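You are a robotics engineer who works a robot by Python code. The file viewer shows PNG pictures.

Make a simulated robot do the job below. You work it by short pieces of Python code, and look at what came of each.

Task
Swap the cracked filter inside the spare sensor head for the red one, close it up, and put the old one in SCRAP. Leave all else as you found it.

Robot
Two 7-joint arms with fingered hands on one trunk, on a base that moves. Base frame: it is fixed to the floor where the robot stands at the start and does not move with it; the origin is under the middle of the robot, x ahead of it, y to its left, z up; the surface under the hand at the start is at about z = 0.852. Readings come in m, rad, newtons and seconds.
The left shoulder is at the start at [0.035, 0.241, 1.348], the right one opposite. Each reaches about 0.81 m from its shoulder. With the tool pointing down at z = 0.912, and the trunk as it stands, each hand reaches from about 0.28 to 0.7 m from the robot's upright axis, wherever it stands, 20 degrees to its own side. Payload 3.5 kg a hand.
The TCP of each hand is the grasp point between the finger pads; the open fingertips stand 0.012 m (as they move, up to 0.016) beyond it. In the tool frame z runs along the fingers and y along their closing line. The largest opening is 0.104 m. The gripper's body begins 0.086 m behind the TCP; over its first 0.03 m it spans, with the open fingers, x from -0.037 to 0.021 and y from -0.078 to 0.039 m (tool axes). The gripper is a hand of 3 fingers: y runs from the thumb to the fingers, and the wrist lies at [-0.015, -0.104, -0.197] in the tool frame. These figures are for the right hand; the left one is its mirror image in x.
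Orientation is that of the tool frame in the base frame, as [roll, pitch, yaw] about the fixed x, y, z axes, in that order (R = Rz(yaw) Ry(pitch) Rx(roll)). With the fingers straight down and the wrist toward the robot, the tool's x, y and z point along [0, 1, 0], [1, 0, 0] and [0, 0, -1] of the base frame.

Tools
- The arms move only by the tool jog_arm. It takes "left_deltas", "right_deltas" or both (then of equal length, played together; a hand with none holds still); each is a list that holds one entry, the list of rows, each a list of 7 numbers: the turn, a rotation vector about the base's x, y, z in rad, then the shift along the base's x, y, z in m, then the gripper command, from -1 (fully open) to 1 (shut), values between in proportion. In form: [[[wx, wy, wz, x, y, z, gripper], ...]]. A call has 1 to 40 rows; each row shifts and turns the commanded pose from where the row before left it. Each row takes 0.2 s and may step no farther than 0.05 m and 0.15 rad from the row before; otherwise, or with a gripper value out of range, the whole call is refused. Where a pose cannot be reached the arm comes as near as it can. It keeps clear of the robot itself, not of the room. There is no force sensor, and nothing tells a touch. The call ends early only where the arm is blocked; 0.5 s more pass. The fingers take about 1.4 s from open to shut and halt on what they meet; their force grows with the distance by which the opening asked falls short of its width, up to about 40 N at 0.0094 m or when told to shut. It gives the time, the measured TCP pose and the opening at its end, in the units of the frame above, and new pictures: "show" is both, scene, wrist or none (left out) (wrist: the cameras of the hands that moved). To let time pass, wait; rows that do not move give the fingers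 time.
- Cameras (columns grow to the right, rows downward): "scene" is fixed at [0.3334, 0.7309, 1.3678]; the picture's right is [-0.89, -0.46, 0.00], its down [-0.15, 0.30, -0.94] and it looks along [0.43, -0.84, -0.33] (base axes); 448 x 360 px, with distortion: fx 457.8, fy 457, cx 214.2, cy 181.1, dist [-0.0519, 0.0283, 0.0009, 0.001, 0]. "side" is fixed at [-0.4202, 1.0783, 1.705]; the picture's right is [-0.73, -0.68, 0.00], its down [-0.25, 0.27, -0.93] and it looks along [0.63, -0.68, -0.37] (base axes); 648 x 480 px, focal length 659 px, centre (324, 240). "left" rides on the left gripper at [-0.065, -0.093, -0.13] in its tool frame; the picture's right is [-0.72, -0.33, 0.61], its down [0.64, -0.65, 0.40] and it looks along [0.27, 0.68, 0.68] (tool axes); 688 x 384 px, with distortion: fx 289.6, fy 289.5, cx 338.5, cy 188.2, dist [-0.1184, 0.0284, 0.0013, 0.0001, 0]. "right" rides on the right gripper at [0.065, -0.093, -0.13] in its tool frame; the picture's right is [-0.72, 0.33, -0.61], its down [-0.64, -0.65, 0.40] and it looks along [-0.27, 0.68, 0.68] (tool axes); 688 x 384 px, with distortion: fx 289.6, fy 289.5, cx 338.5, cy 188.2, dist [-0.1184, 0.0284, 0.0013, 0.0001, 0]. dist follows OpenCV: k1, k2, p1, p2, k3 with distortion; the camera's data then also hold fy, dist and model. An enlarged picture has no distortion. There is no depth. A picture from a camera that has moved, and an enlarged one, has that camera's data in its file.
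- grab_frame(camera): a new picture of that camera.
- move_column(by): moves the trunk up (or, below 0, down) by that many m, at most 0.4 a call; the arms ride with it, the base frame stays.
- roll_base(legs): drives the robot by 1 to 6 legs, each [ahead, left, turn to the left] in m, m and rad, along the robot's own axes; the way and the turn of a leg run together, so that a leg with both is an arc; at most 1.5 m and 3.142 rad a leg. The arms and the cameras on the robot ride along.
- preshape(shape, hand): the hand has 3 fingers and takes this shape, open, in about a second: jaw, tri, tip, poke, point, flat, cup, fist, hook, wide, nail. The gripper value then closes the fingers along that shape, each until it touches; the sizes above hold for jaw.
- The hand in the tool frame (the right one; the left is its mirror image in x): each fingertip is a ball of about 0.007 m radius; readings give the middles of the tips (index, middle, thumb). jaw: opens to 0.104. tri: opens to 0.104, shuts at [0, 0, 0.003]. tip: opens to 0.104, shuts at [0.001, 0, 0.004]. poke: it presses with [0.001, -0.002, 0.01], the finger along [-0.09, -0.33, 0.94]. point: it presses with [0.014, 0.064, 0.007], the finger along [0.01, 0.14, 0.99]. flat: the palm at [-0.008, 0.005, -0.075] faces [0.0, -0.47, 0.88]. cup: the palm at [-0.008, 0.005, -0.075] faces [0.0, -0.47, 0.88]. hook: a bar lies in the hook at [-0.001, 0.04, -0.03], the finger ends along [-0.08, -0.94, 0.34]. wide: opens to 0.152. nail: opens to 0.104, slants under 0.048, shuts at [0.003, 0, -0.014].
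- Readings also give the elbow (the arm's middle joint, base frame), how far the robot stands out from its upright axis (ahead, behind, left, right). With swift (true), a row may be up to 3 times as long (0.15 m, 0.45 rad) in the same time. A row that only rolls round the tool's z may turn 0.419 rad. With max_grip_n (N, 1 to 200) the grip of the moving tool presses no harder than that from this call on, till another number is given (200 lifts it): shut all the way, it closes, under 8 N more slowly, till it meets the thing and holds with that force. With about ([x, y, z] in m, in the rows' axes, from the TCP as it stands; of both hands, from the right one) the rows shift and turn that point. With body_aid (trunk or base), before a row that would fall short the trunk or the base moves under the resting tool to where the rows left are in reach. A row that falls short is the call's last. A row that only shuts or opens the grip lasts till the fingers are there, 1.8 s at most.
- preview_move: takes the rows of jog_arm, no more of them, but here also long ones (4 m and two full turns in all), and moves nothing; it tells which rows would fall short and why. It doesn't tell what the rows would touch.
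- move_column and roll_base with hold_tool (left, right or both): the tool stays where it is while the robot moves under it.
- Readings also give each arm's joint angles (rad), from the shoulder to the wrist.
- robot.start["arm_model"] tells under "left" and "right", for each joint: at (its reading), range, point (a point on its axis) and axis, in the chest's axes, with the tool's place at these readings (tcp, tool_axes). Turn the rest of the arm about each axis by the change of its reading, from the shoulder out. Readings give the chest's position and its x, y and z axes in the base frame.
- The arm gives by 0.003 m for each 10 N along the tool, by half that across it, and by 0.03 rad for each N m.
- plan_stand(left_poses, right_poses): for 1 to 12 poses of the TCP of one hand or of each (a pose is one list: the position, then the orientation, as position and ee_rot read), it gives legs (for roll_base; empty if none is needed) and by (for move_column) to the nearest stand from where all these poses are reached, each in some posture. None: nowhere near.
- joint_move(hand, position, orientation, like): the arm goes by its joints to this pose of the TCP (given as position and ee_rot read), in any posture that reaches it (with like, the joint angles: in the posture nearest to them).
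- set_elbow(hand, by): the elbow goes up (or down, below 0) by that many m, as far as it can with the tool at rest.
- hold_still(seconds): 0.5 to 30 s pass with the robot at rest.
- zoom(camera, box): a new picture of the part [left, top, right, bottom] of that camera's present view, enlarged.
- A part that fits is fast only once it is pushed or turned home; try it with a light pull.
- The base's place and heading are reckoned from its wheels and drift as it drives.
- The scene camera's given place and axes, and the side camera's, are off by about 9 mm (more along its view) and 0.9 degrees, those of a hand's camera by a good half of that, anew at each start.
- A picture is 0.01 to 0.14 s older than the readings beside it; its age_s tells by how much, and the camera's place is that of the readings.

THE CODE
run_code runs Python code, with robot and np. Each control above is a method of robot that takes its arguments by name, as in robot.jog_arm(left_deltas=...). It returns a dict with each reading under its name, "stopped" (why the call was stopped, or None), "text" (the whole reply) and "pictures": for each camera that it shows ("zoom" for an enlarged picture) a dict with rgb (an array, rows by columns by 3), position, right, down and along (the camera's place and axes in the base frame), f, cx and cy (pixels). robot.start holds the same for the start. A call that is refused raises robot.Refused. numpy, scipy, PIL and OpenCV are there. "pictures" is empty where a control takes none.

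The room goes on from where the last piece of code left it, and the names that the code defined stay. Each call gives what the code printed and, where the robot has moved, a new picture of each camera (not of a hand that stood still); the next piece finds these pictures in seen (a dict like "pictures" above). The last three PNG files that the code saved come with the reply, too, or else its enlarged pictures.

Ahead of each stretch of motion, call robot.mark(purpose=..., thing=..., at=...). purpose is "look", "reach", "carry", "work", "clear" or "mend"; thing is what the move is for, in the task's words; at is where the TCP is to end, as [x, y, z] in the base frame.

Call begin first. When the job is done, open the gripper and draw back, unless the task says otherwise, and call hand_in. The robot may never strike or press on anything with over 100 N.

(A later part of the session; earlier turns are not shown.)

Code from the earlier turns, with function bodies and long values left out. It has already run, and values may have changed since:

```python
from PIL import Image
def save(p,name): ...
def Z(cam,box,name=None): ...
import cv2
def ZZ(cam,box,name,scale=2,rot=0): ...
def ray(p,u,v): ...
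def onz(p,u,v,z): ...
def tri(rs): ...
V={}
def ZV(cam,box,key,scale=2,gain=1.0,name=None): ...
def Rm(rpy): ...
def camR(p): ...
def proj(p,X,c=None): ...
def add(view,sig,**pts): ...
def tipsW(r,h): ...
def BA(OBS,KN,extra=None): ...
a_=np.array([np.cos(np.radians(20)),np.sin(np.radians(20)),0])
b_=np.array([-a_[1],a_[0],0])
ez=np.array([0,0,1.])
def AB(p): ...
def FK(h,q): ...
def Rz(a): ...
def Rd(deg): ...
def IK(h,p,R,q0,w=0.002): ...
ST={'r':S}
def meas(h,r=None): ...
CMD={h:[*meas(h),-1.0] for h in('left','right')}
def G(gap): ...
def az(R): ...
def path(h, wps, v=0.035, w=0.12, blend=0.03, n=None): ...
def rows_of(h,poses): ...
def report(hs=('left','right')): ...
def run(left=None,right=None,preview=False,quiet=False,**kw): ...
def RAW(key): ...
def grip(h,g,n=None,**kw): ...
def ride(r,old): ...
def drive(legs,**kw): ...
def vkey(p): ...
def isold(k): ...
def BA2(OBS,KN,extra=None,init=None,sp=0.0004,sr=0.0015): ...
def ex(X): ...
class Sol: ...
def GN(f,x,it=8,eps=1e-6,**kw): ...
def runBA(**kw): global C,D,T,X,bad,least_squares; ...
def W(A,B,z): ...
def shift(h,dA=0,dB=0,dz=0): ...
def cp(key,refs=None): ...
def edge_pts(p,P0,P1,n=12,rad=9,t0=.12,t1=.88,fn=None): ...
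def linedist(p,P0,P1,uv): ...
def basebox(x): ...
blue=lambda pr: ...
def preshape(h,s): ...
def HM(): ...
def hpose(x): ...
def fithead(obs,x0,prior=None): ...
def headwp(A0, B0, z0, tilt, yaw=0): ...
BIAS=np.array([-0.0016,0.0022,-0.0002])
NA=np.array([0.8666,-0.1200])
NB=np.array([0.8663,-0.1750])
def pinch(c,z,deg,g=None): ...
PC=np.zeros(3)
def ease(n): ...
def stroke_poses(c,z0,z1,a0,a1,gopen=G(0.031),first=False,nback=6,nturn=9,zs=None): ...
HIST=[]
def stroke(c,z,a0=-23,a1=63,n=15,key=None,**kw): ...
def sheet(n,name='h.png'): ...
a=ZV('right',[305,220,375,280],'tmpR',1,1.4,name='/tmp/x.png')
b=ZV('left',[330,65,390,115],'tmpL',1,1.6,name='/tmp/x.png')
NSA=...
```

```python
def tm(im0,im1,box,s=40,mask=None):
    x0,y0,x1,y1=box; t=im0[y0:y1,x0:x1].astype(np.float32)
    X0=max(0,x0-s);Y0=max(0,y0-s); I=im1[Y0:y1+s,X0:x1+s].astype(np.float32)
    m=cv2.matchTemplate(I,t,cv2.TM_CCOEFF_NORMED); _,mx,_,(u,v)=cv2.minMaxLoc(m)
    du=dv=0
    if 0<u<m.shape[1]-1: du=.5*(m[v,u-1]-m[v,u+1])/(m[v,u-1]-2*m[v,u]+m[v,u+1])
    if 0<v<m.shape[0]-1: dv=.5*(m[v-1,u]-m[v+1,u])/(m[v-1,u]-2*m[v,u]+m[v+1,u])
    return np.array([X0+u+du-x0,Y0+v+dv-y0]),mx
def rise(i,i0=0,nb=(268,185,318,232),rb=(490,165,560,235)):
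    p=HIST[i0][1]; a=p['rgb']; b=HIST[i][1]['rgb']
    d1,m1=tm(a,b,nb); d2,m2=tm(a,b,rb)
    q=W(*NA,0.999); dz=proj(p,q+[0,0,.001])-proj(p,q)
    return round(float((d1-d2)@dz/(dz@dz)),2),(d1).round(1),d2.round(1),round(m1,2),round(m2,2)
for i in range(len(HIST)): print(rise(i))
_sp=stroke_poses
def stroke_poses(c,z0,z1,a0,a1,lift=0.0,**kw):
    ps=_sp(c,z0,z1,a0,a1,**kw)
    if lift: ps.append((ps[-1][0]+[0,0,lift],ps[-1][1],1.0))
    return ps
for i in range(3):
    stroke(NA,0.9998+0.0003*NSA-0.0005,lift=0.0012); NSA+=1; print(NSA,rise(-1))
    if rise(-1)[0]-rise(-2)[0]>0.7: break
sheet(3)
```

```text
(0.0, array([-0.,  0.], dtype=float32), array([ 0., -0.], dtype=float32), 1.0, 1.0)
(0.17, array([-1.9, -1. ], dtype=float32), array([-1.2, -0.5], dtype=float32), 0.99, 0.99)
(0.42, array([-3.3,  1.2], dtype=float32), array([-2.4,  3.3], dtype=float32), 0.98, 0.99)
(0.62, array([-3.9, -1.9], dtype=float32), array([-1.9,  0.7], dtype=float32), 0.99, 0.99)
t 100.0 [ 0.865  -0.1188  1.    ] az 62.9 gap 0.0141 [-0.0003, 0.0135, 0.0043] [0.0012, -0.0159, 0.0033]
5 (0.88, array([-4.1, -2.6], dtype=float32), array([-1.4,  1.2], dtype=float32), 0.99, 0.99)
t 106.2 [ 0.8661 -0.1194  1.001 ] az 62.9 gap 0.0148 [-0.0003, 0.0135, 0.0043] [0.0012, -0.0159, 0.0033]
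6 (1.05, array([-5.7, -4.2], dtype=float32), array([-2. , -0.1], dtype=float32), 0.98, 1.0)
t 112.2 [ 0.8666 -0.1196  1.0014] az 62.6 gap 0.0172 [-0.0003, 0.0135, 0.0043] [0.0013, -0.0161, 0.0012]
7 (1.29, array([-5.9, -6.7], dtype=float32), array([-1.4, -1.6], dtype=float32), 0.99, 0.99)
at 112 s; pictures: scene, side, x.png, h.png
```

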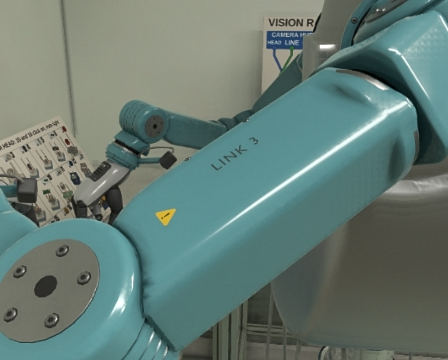

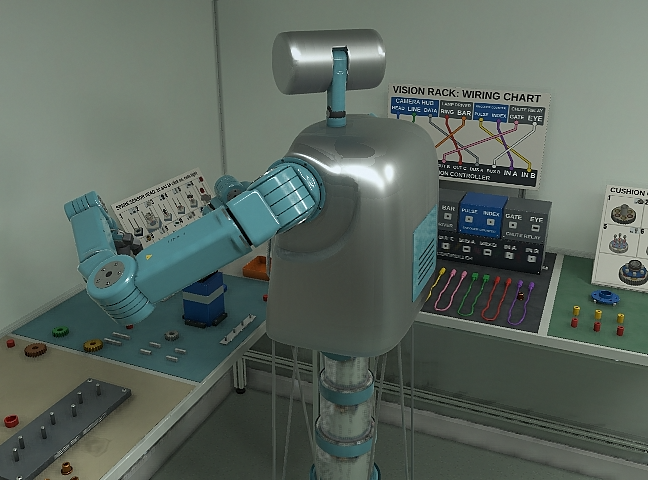

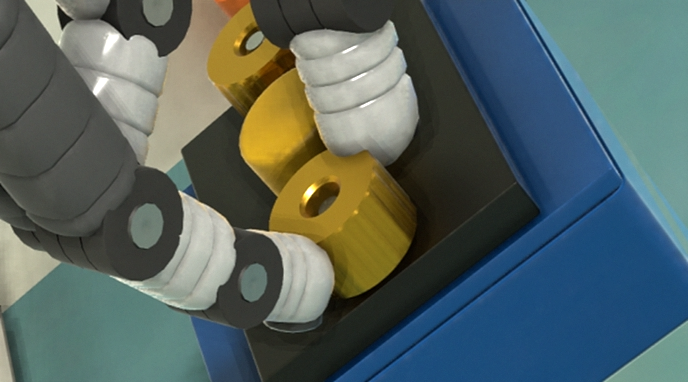

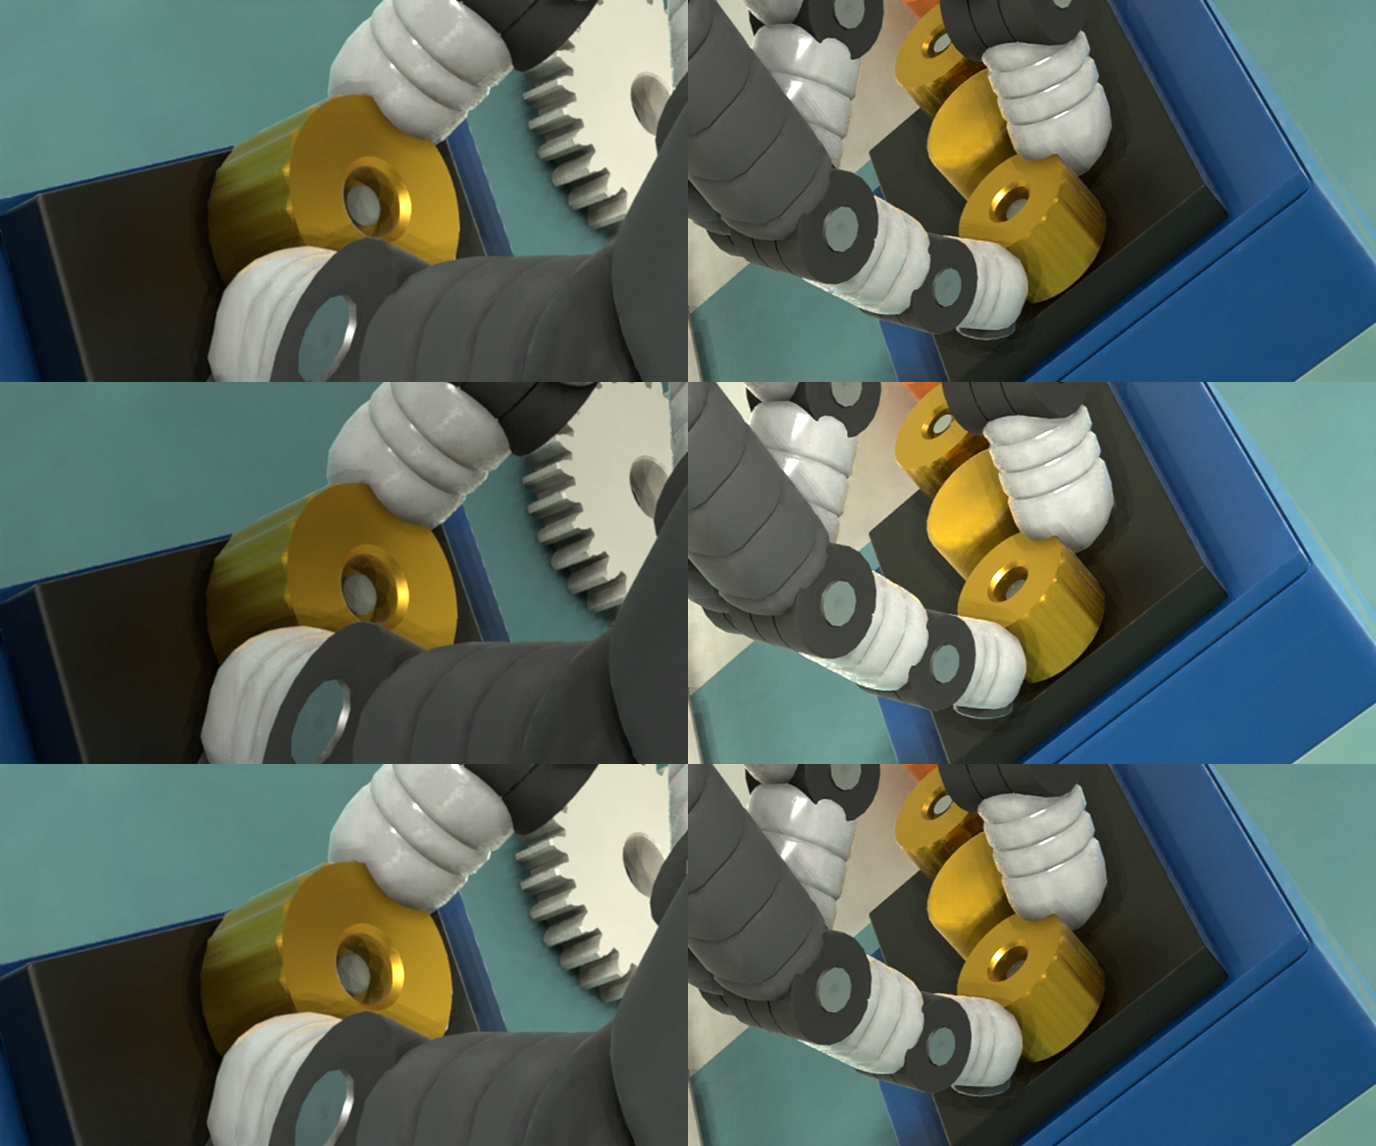

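```python
for i in range(6):
    stroke(NA,0.9993+rise(-1)[0]/1000+0.0005,lift=0.0015); NSA+=1; print(NSA,rise(-1))
    d=rise(-1)[0]-rise(-2)[0]
    if d>0.5 or d<0.08: break
sheet(2)
```

```text
t 118.4 [ 0.8662 -0.1195  1.0016] az 62.8 gap 0.0164 [-0.0003, 0.0135, 0.0043] [0.0012, -0.0155, 0.0033]
8 (1.46, array([-7.8, -7.6], dtype=float32), array([-2.8, -1.8], dtype=float32), 0.98, 0.99)
t 124.4 [ 0.8675 -0.1192  1.0017] az 63.0 gap 0.0157 [-0.0003, 0.0135, 0.0043] [0.0012, -0.0155, 0.0033]
9 (1.7, array([-7.6, -8.9], dtype=float32), array([-1.5, -2.5], dtype=float32), 0.98, 0.99)
t 130.5 [ 0.8674 -0.1194  1.0015] az 62.7 gap 0.0167 [-0.0003, 0.0135, 0.0043] [0.0012, -0.0155, 0.0033]
10 (2.01, array([-7.4, -9.1], dtype=float32), array([-0.2, -1.4], dtype=float32), 0.98, 0.99)
t 136.6 [ 0.8648 -0.1197  1.0018] az 62.8 gap 0.0163 [0.0003, 0.014, 0.0029] [0.0009, -0.0151, 0.0027]
11 (2.18, array([-9.9, -7.8], dtype=float32), array([-2.2,  0.6], dtype=float32), 0.98, 0.99)
t 142.6 [ 0.8663 -0.1203  1.0015] az 62.5 gap 0.015 [0.0002, 0.0156, 0.0034] [-0.0004, -0.0154, 0.0028]
12 (2.56, array([-10.8,  -7.3], dtype=float32), array([-2.2,  2.9], dtype=float32), 0.98, 1.0)
t 148.5 [ 0.8673 -0.1196  1.0024] az 62.6 gap 0.0163 [0.0004, 0.0143, 0.0046] [0.0008, -0.0164, 0.003]
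13 (2.8, array([-11.6,  -9. ], dtype=float32), array([-2.1,  2.1], dtype=float32), 0.97, 1.0)
at 149 s; pictures: scene, side, x.png, h.png
```

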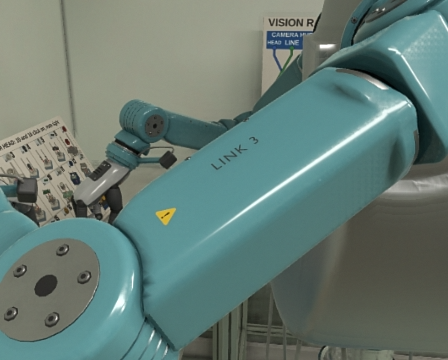

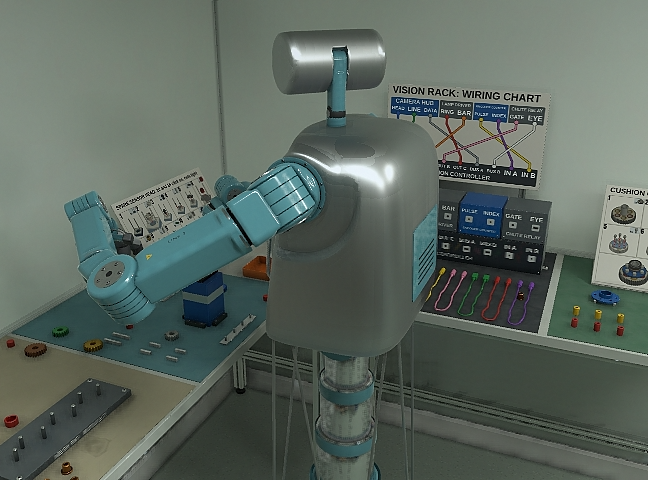

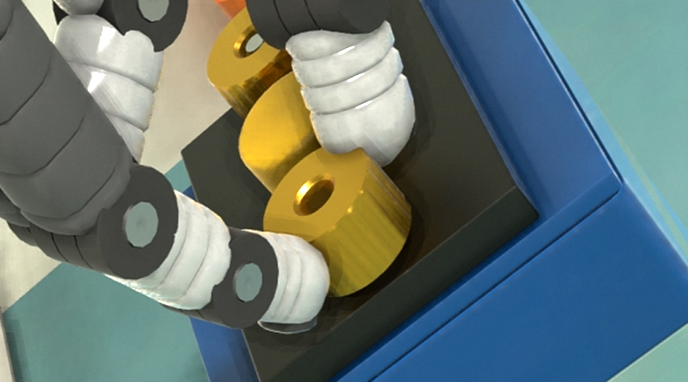

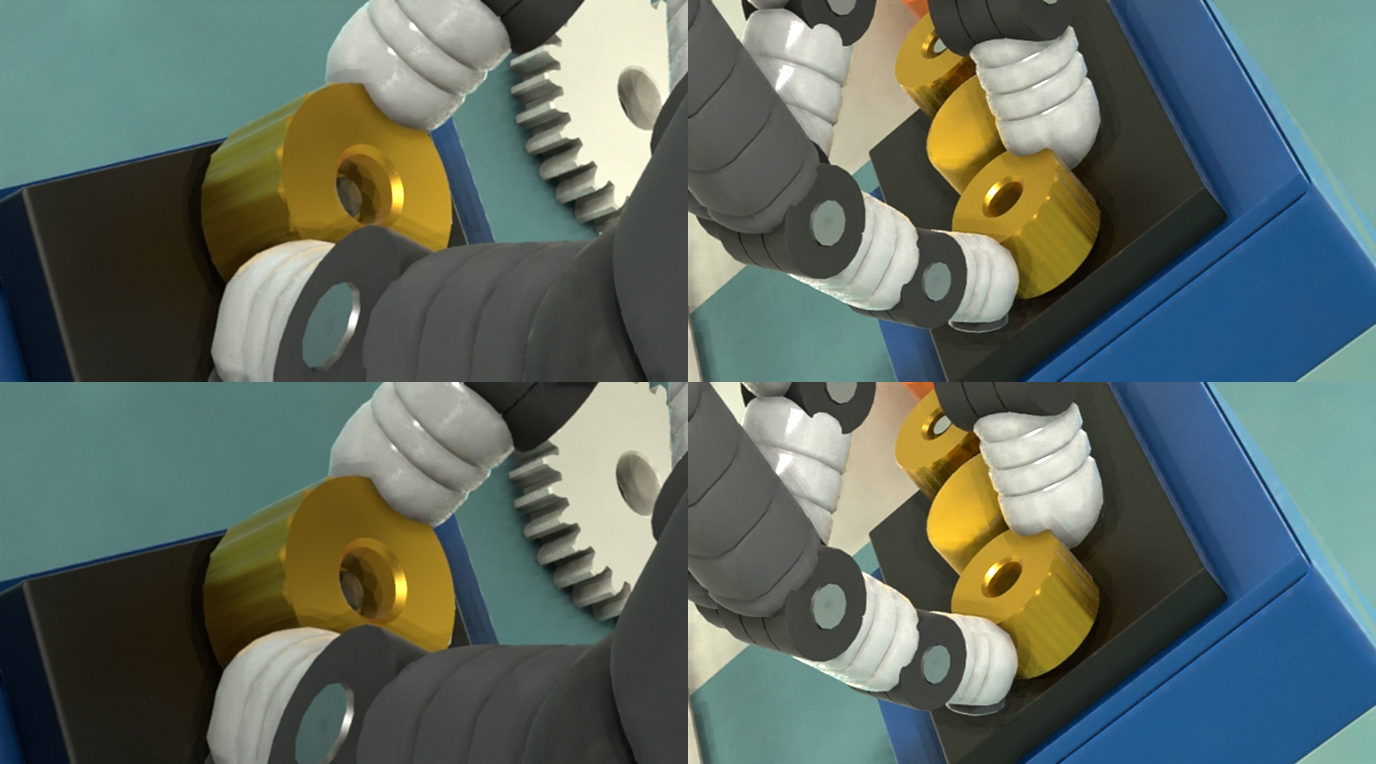

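```python
for i in range(6):
    stroke(NA,0.9993+rise(-1)[0]/1000+0.0008); NSA+=1; print(NSA,rise(-1))
    d=rise(-1)[0]-rise(-2)[0]
    if d>0.6 or d<0.07: break
sheet(2)
```

```text
t 154.0 [ 0.8673 -0.1189  1.0031] az 62.6 gap 0.0144 [0.0016, 0.0125, 0.0054] [0.0008, -0.0164, 0.003]
14 (3.04, array([-12.1, -10.9], dtype=float32), array([-2.1,  1.5], dtype=float32), 0.98, 0.99)
t 159.9 [ 0.8672 -0.1192  1.0028] az 62.6 gap 0.0166 [0.0, 0.0133, 0.004] [0.0008, -0.0164, 0.003]
15 (3.26, array([-13. , -11.2], dtype=float32), array([-2. ,  1.9], dtype=float32), 0.98, 1.0)
t 165.9 [ 0.8672 -0.1194  1.0041] az 62.5 gap 0.0181 [0.0, 0.0133, 0.004] [0.0, -0.0157, 0.0017]
16 (3.47, array([-14.1, -12.5], dtype=float32), array([-2.7,  1.6], dtype=float32), 0.98, 0.99)
t 171.6 [ 0.8661 -0.118   1.0035] az 62.6 gap 0.0156 [0.0, 0.0133, 0.004] [0.0016, -0.0144, 0.0033]
17 (3.7, array([-15. , -11.5], dtype=float32), array([-2.5,  3.3], dtype=float32), 0.98, 0.99)
t 177.5 [ 0.8675 -0.1204  1.0027] az 62.4 gap 0.0152 [0.0019, 0.014, 0.0047] [0.0013, -0.0158, 0.002]
18 (3.89, array([-14.8, -12.9], dtype=float32), array([-2. ,  2.8], dtype=float32), 0.98, 1.0)
t 183.4 [ 0.8676 -0.1188  1.0043] az 62.5 gap 0.0171 [0.0007, 0.0141, 0.0044] [0.0009, -0.0158, 0.0033]
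19 (4.6, array([-17.7, -15.5], dtype=float32), array([-2.4,  3. ], dtype=float32), 0.96, 0.99)
at 183 s; pictures: scene, side, x.png, h.png
```

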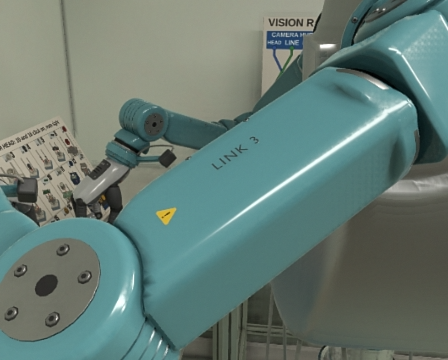

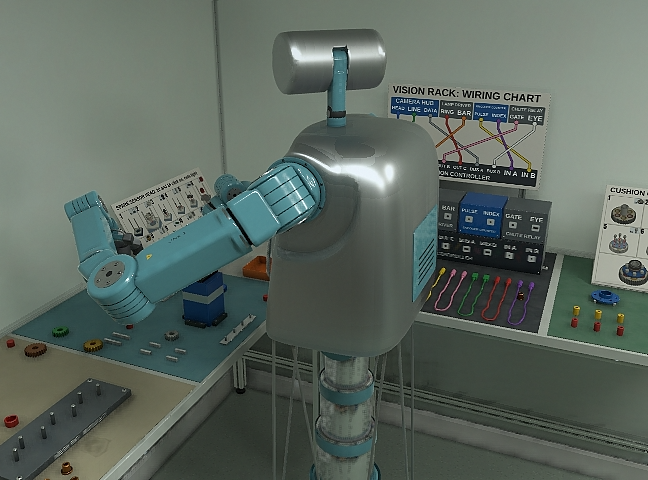

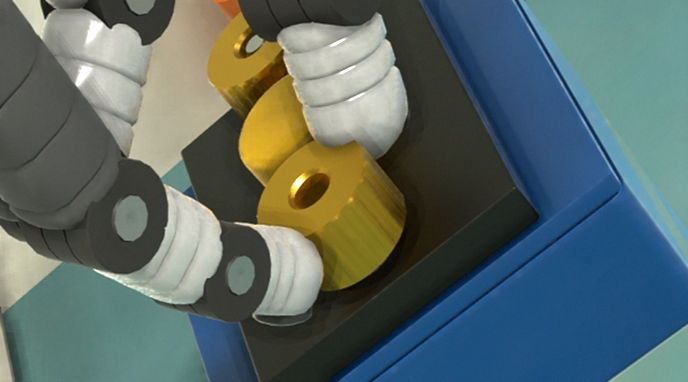

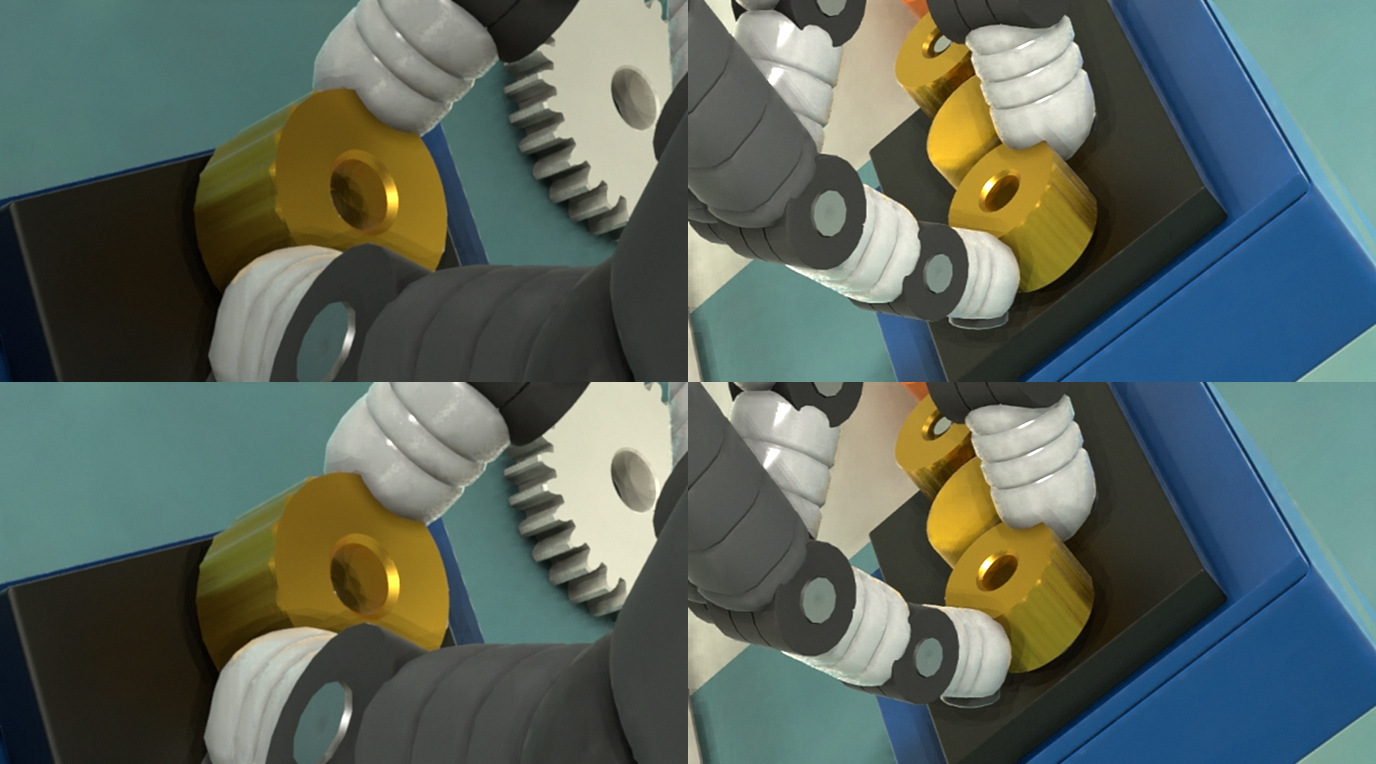

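```python
NUTA_FREE=(meas('right'),ST['r']['right_fingertips'])
def snap(): 
    a=ZV('right',[305,220,375,280],'tmpR',1,1.4,name='/tmp/x.png'); b=ZV('left',[330,65,390,115],'tmpL',1,1.6,name='/tmp/x.png'); HIST.append((a,b))
run(right=path('right',[(shift('right',0,0,0.0045),None,None)],v=0.002))
snap(); print(rise(-1)); sheet(2)
```

```text
right pos [0.8545 0.1841 1.0066] room [ 0.8659 -0.1193  1.0066] az 62.3 err mm [-2.5  2.7 -2.1] mrad [  2.   0. -11.] gap 0.0171 q [ 0.6   0.48 -0.75  1.91  0.68 -1.3   0.14]
t 184.4 stopped None chest [0.4189, 0.1169, 1.3489]
(7.98, array([-28.8, -28.9], dtype=float32), array([-2. ,  3.1], dtype=float32), 0.85, 0.99)
at 184 s; pictures: scene, right, side, x.png, h.png
```

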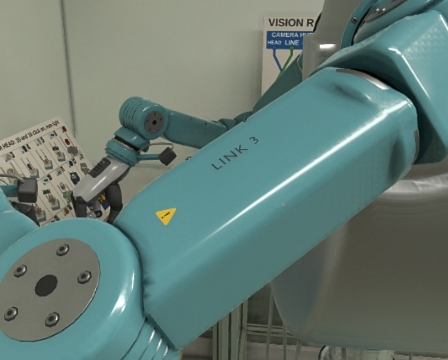

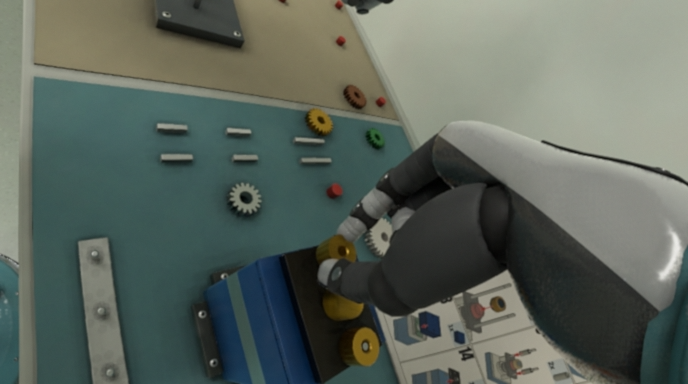

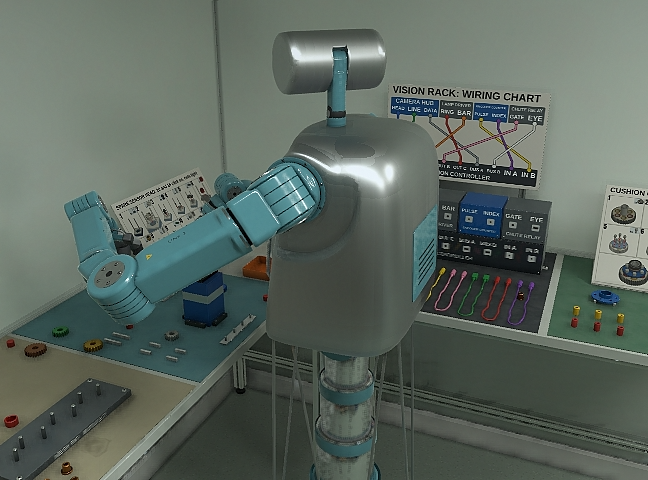

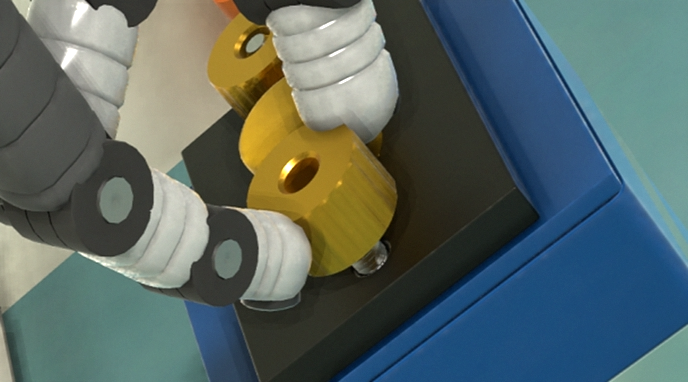

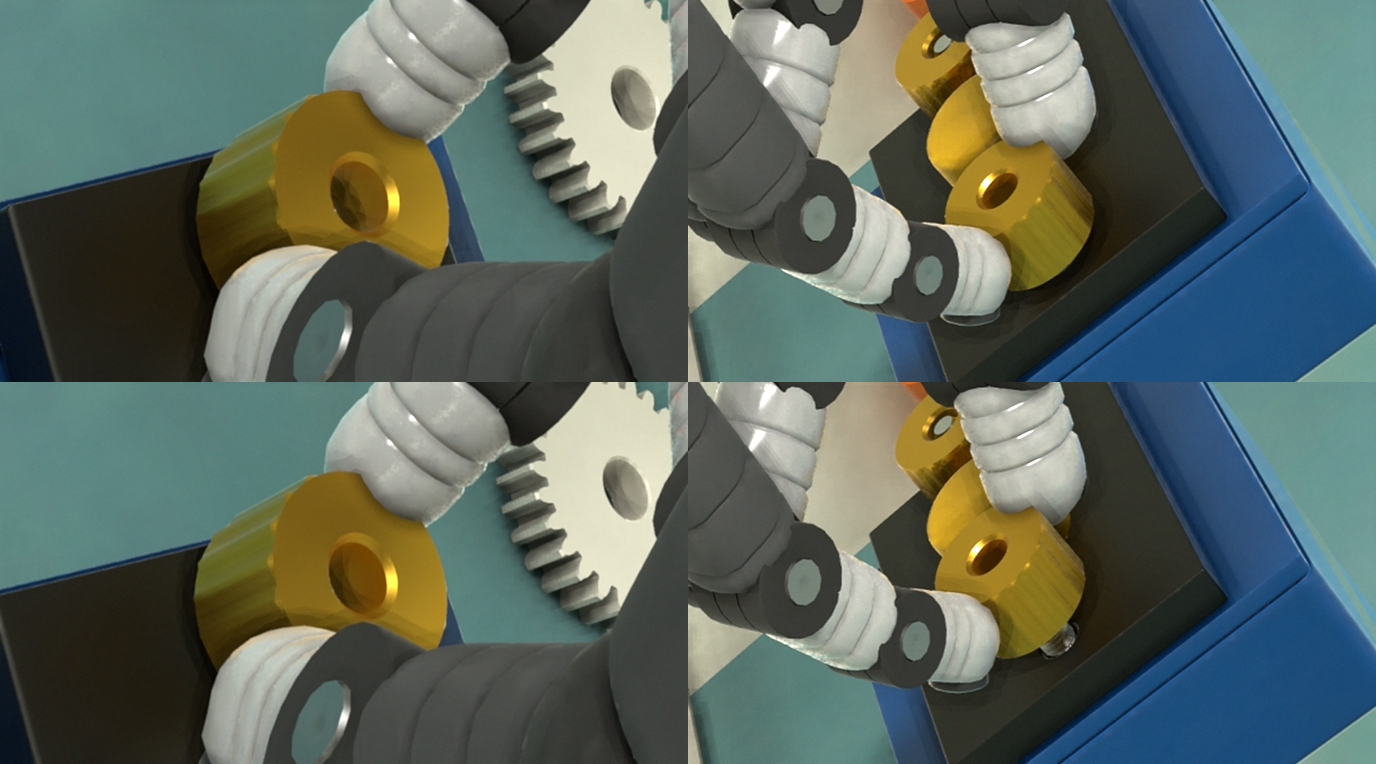

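```python
def ortho(p,A0,A1,B0,B1,z,res=0.0005,grid=0.05):
    As=np.arange(A1,A0,-res); Bs=np.arange(B1,B0,-res); AA,BB=np.meshgrid(As,Bs,indexing='ij')
    Y=AA.reshape(-1,1)*a_+BB.reshape(-1,1)*b_+z*ez
    uv=(proj(p,Y)-.5).astype(np.float32).reshape(*AA.shape,2)
    im=cv2.remap(np.ascontiguousarray(p['rgb']).astype(np.uint8),uv[...,0],uv[...,1],cv2.INTER_CUBIC)
    if grid:
        for A in np.arange(np.ceil(A0/grid)*grid,A1,grid):
            v=int(round((A1-A)/res)); im[v:v+1,::4]=255; cv2.putText(im,'%.3f'%A,(2,v-2),0,.4,(255,255,0),1)
        for B in np.arange(np.ceil(B0/grid)*grid,B1,grid):
            u=int(round((B1-B)/res)); im[::4,u:u+1]=255; cv2.putText(im,'%.3f'%B,(u+2,12),0,.4,(255,255,0),1)
    return im
def full(cam,key):
    p=dict(robot.grab_frame(camera=cam)['pictures'][cam]); p['cam']=cam; V[key]=p; return cp(key)
pl=full('left','lf')
Image.fromarray(np.clip(ortho(pl,0.68,1.05,-0.56,0.16,0.855,0.00055)*1.4,0,255).astype(np.uint8)).save('map.png')
ZV('side',[225,240,305,300],'s20',gain=1.3);
```

```text
at 184 s; pictures: map.png, s20.png
```

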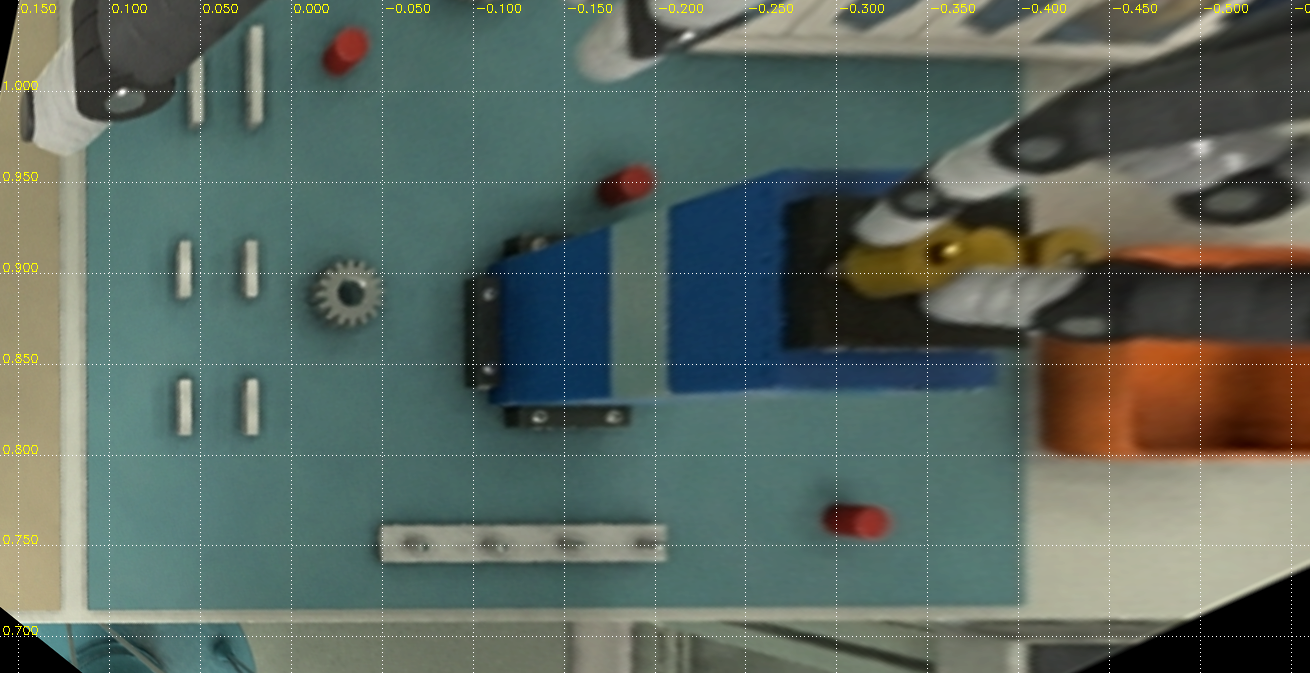

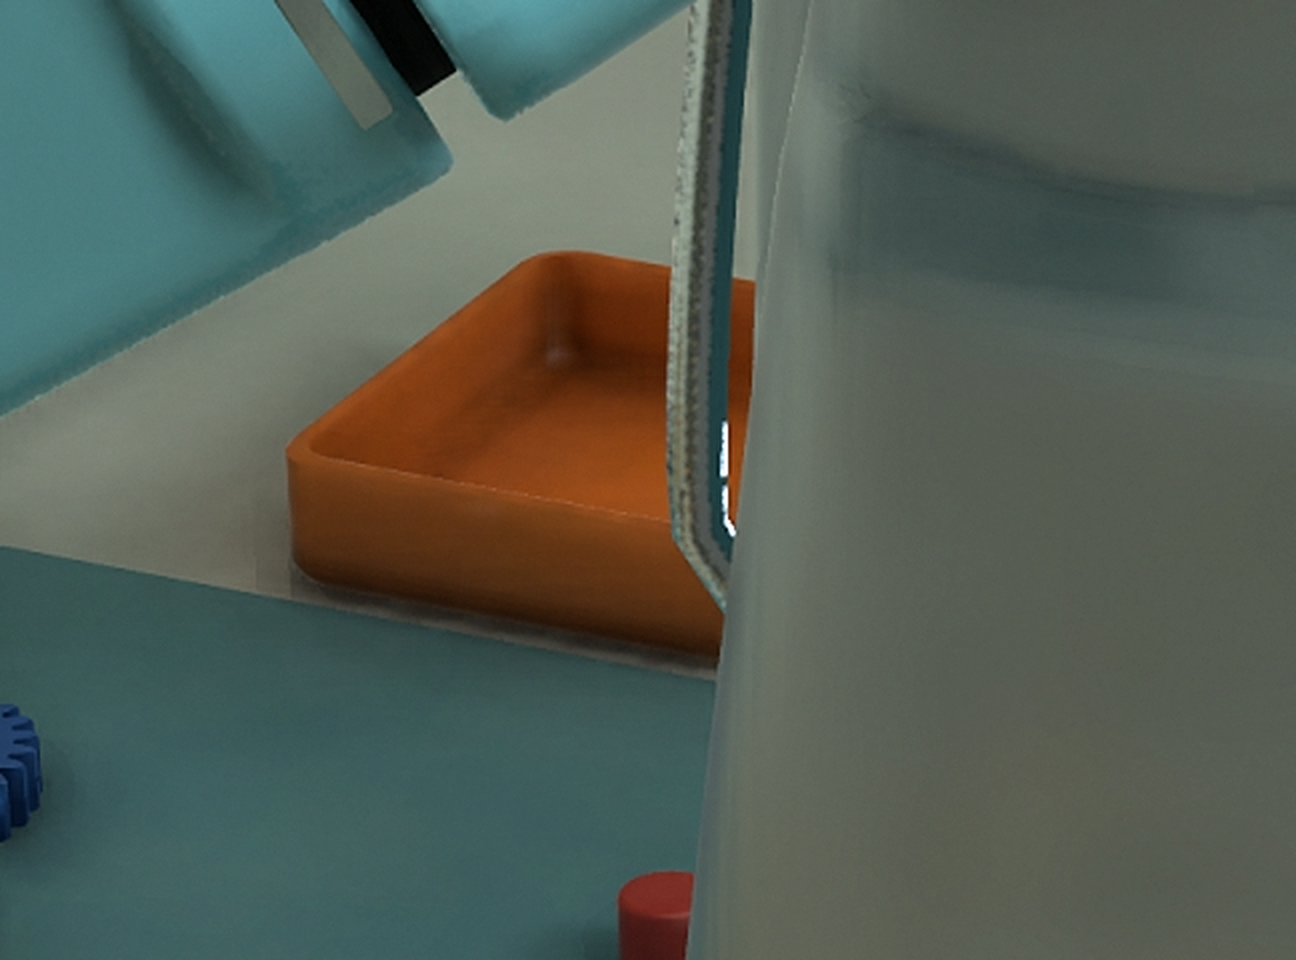

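```python
PA=np.array([0.780,-0.012]); PB=np.array([0.792,-0.058])
robot.mark(purpose='carry',thing='left thumb nut',at=list(W(*PA,0.866)))
pr=path('right',[(shift('right',0,0,0.016),None,None),pinch([0.80,-0.05],1.015,60),pinch(PA,0.93,58),pinch(PA,0.872,58)],v=[0.008,0.035,0.035,0.02])
run(right=pr,preview=True)
run(right=pr)
ZV('right',[260,190,400,310],'r21',gain=1.3)
ZV('left',[420,130,520,230],'l21',gain=1.4);
```

```text
12 rows: every row is in reach
right fingertips at the last pose, as now bent (base frame): [[0.744, 0.268, 0.868], [0.742, 0.25, 0.93], [0.727, 0.243, 0.869]]
right pos [0.7359 0.2556 0.8714] room [ 0.7789 -0.0115  0.8714] az 57.6 err mm [-2.8  2.3 -0.8] mrad [-1.  1. -7.] gap 0.0163 q [ 0.36  0.25 -1.05  1.73  0.13 -1.08  0.46]
t 187.2 stopped None chest [0.4174, 0.1178, 1.3498]
at 187 s; pictures: scene, right, side, r21.png, l21.png
```

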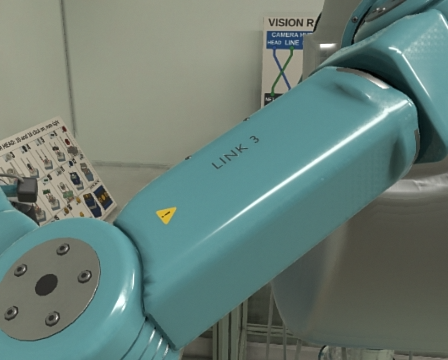

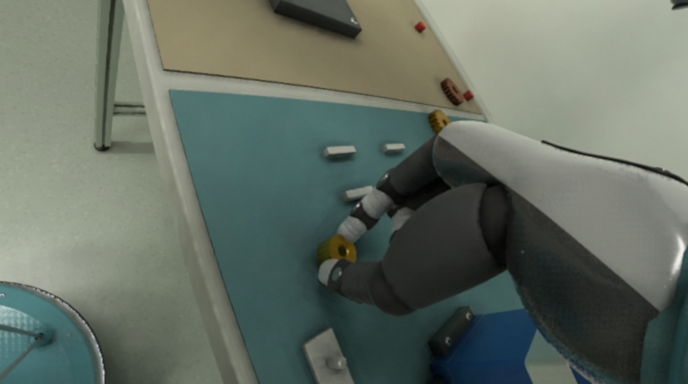

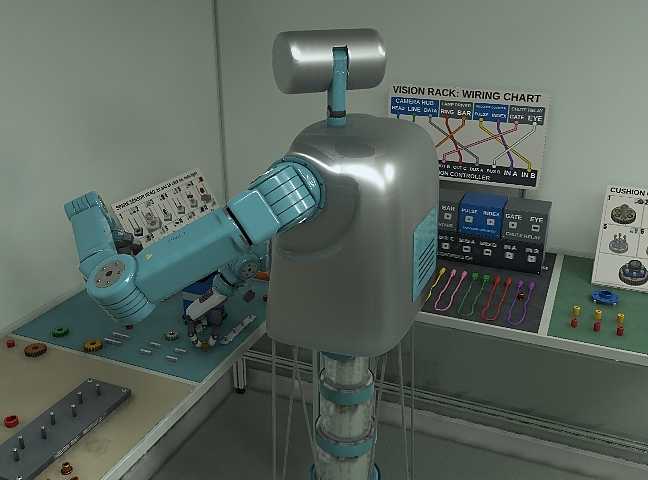

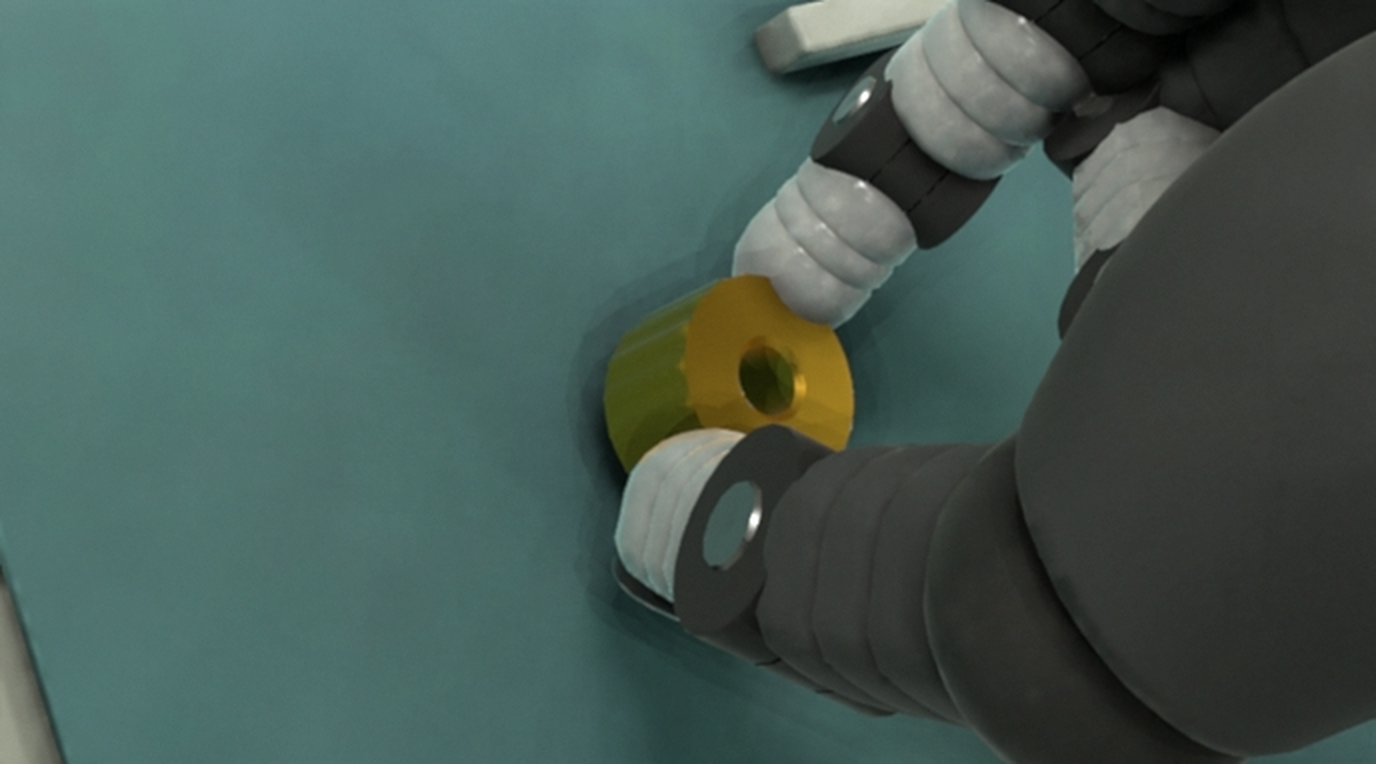

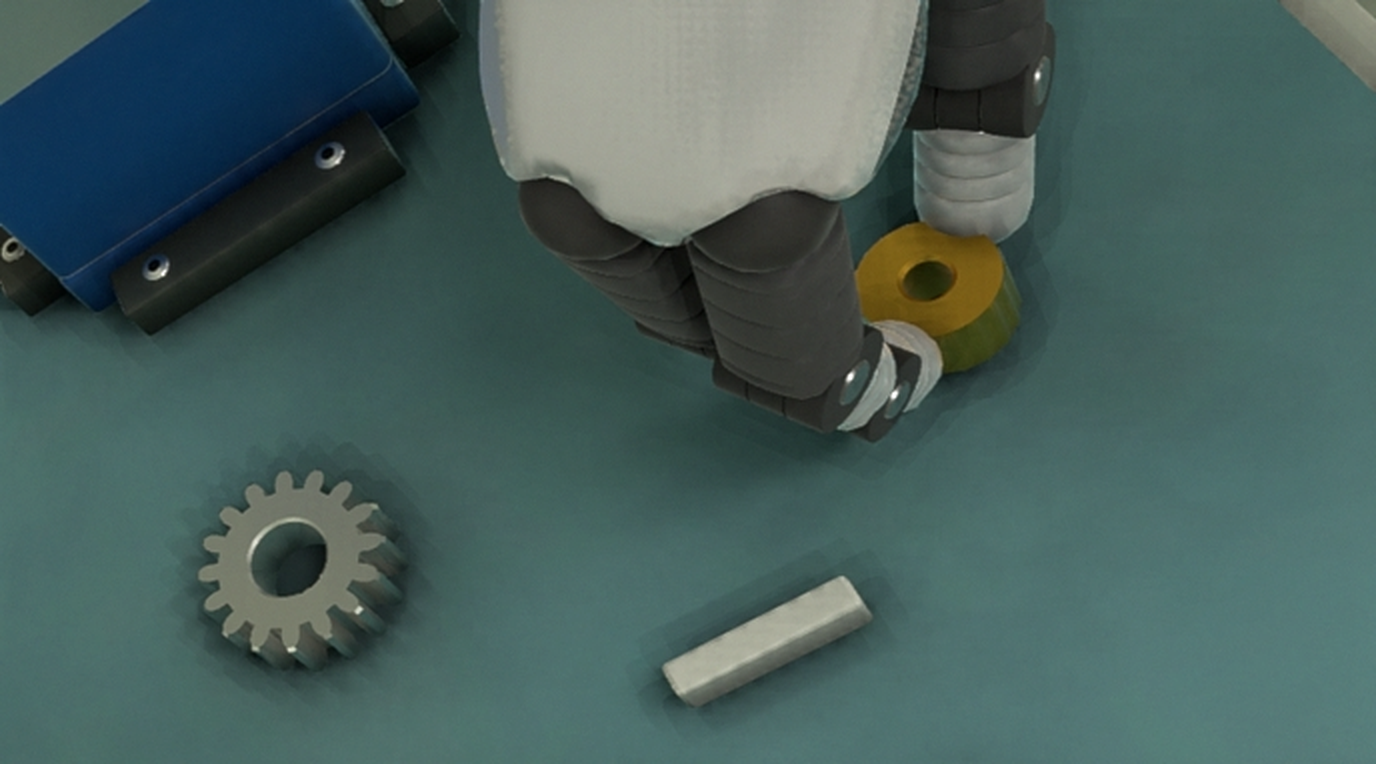

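```python
run(right=path('right',[pinch(PA,0.8658,58)],v=0.003))
PUTA=(meas('right'),[CMD['right'][0].copy(),CMD['right'][1].copy()],ST['r']['right_fingertips'])
grip('right',G(0.036))
ZV('right',[260,190,400,310],'r22',gain=1.3)
robot.mark(purpose='reach',thing='right thumb nut',at=list(W(*NB,0.999)))
pr=path('right',[pinch(PA,0.90,58),pinch([0.79,-0.04],1.0,45),pinch([0.83,-0.11],1.03,10),pinch(NB,1.022,-23),pinch(NB,1.012,-23)],v=[0.02,0.035,0.035,0.03,0.01],w=0.14)
run(right=pr,preview=True)
run(right=pr)
ZV('right',[220,170,400,340],'r23',gain=1.3)
ZV('left',[315,40,395,125],'l23',gain=1.5);
```

```text
right pos [0.7365 0.2565 0.8659] room [ 0.7798 -0.0109  0.8659] az 57.6 err mm [-2.2  3.2 -0.1] mrad [-1.  1. -7.] gap 0.0163 q [ 0.36  0.25 -1.05  1.71  0.13 -1.06  0.46]
t 188.2 stopped None chest [0.4172, 0.1178, 1.3498]
right pos [0.737  0.2567 0.8664] room [ 0.7804 -0.0108  0.8664] az 57.6 err mm [-1.7  3.4  0.4] mrad [-1.  1. -7.] gap 0.0358 q [ 0.36  0.25 -1.05  1.71  0.13 -1.06  0.46]
t 189.6 stopped None chest [0.4173, 0.1178, 1.3497]
tips [[0.0001, 0.0252, 0.0037], [-0.0086, -0.0039, -0.0487], [-0.0003, -0.0253, 0.0028]]
16 rows: every row is in reach
right fingertips at the last pose, as now bent (base frame): [[0.897, 0.122, 1.008], [0.866, 0.126, 1.06], [0.851, 0.143, 1.009]]
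right pos [0.8736 0.1313 1.0112] room [ 0.8658 -0.1754  1.0112] az -23.9 err mm [-1.9  1.7 -1. ] mrad [ -1.   3. -15.] gap 0.0358 q [ 0.46  0.08 -0.64  1.87 -0.35 -2.    1.18]
t 193.3 stopped None chest [0.4174, 0.1179, 1.3495]
at 193 s; pictures: scene, right, side, r22.png, r23.png, l23.png
```

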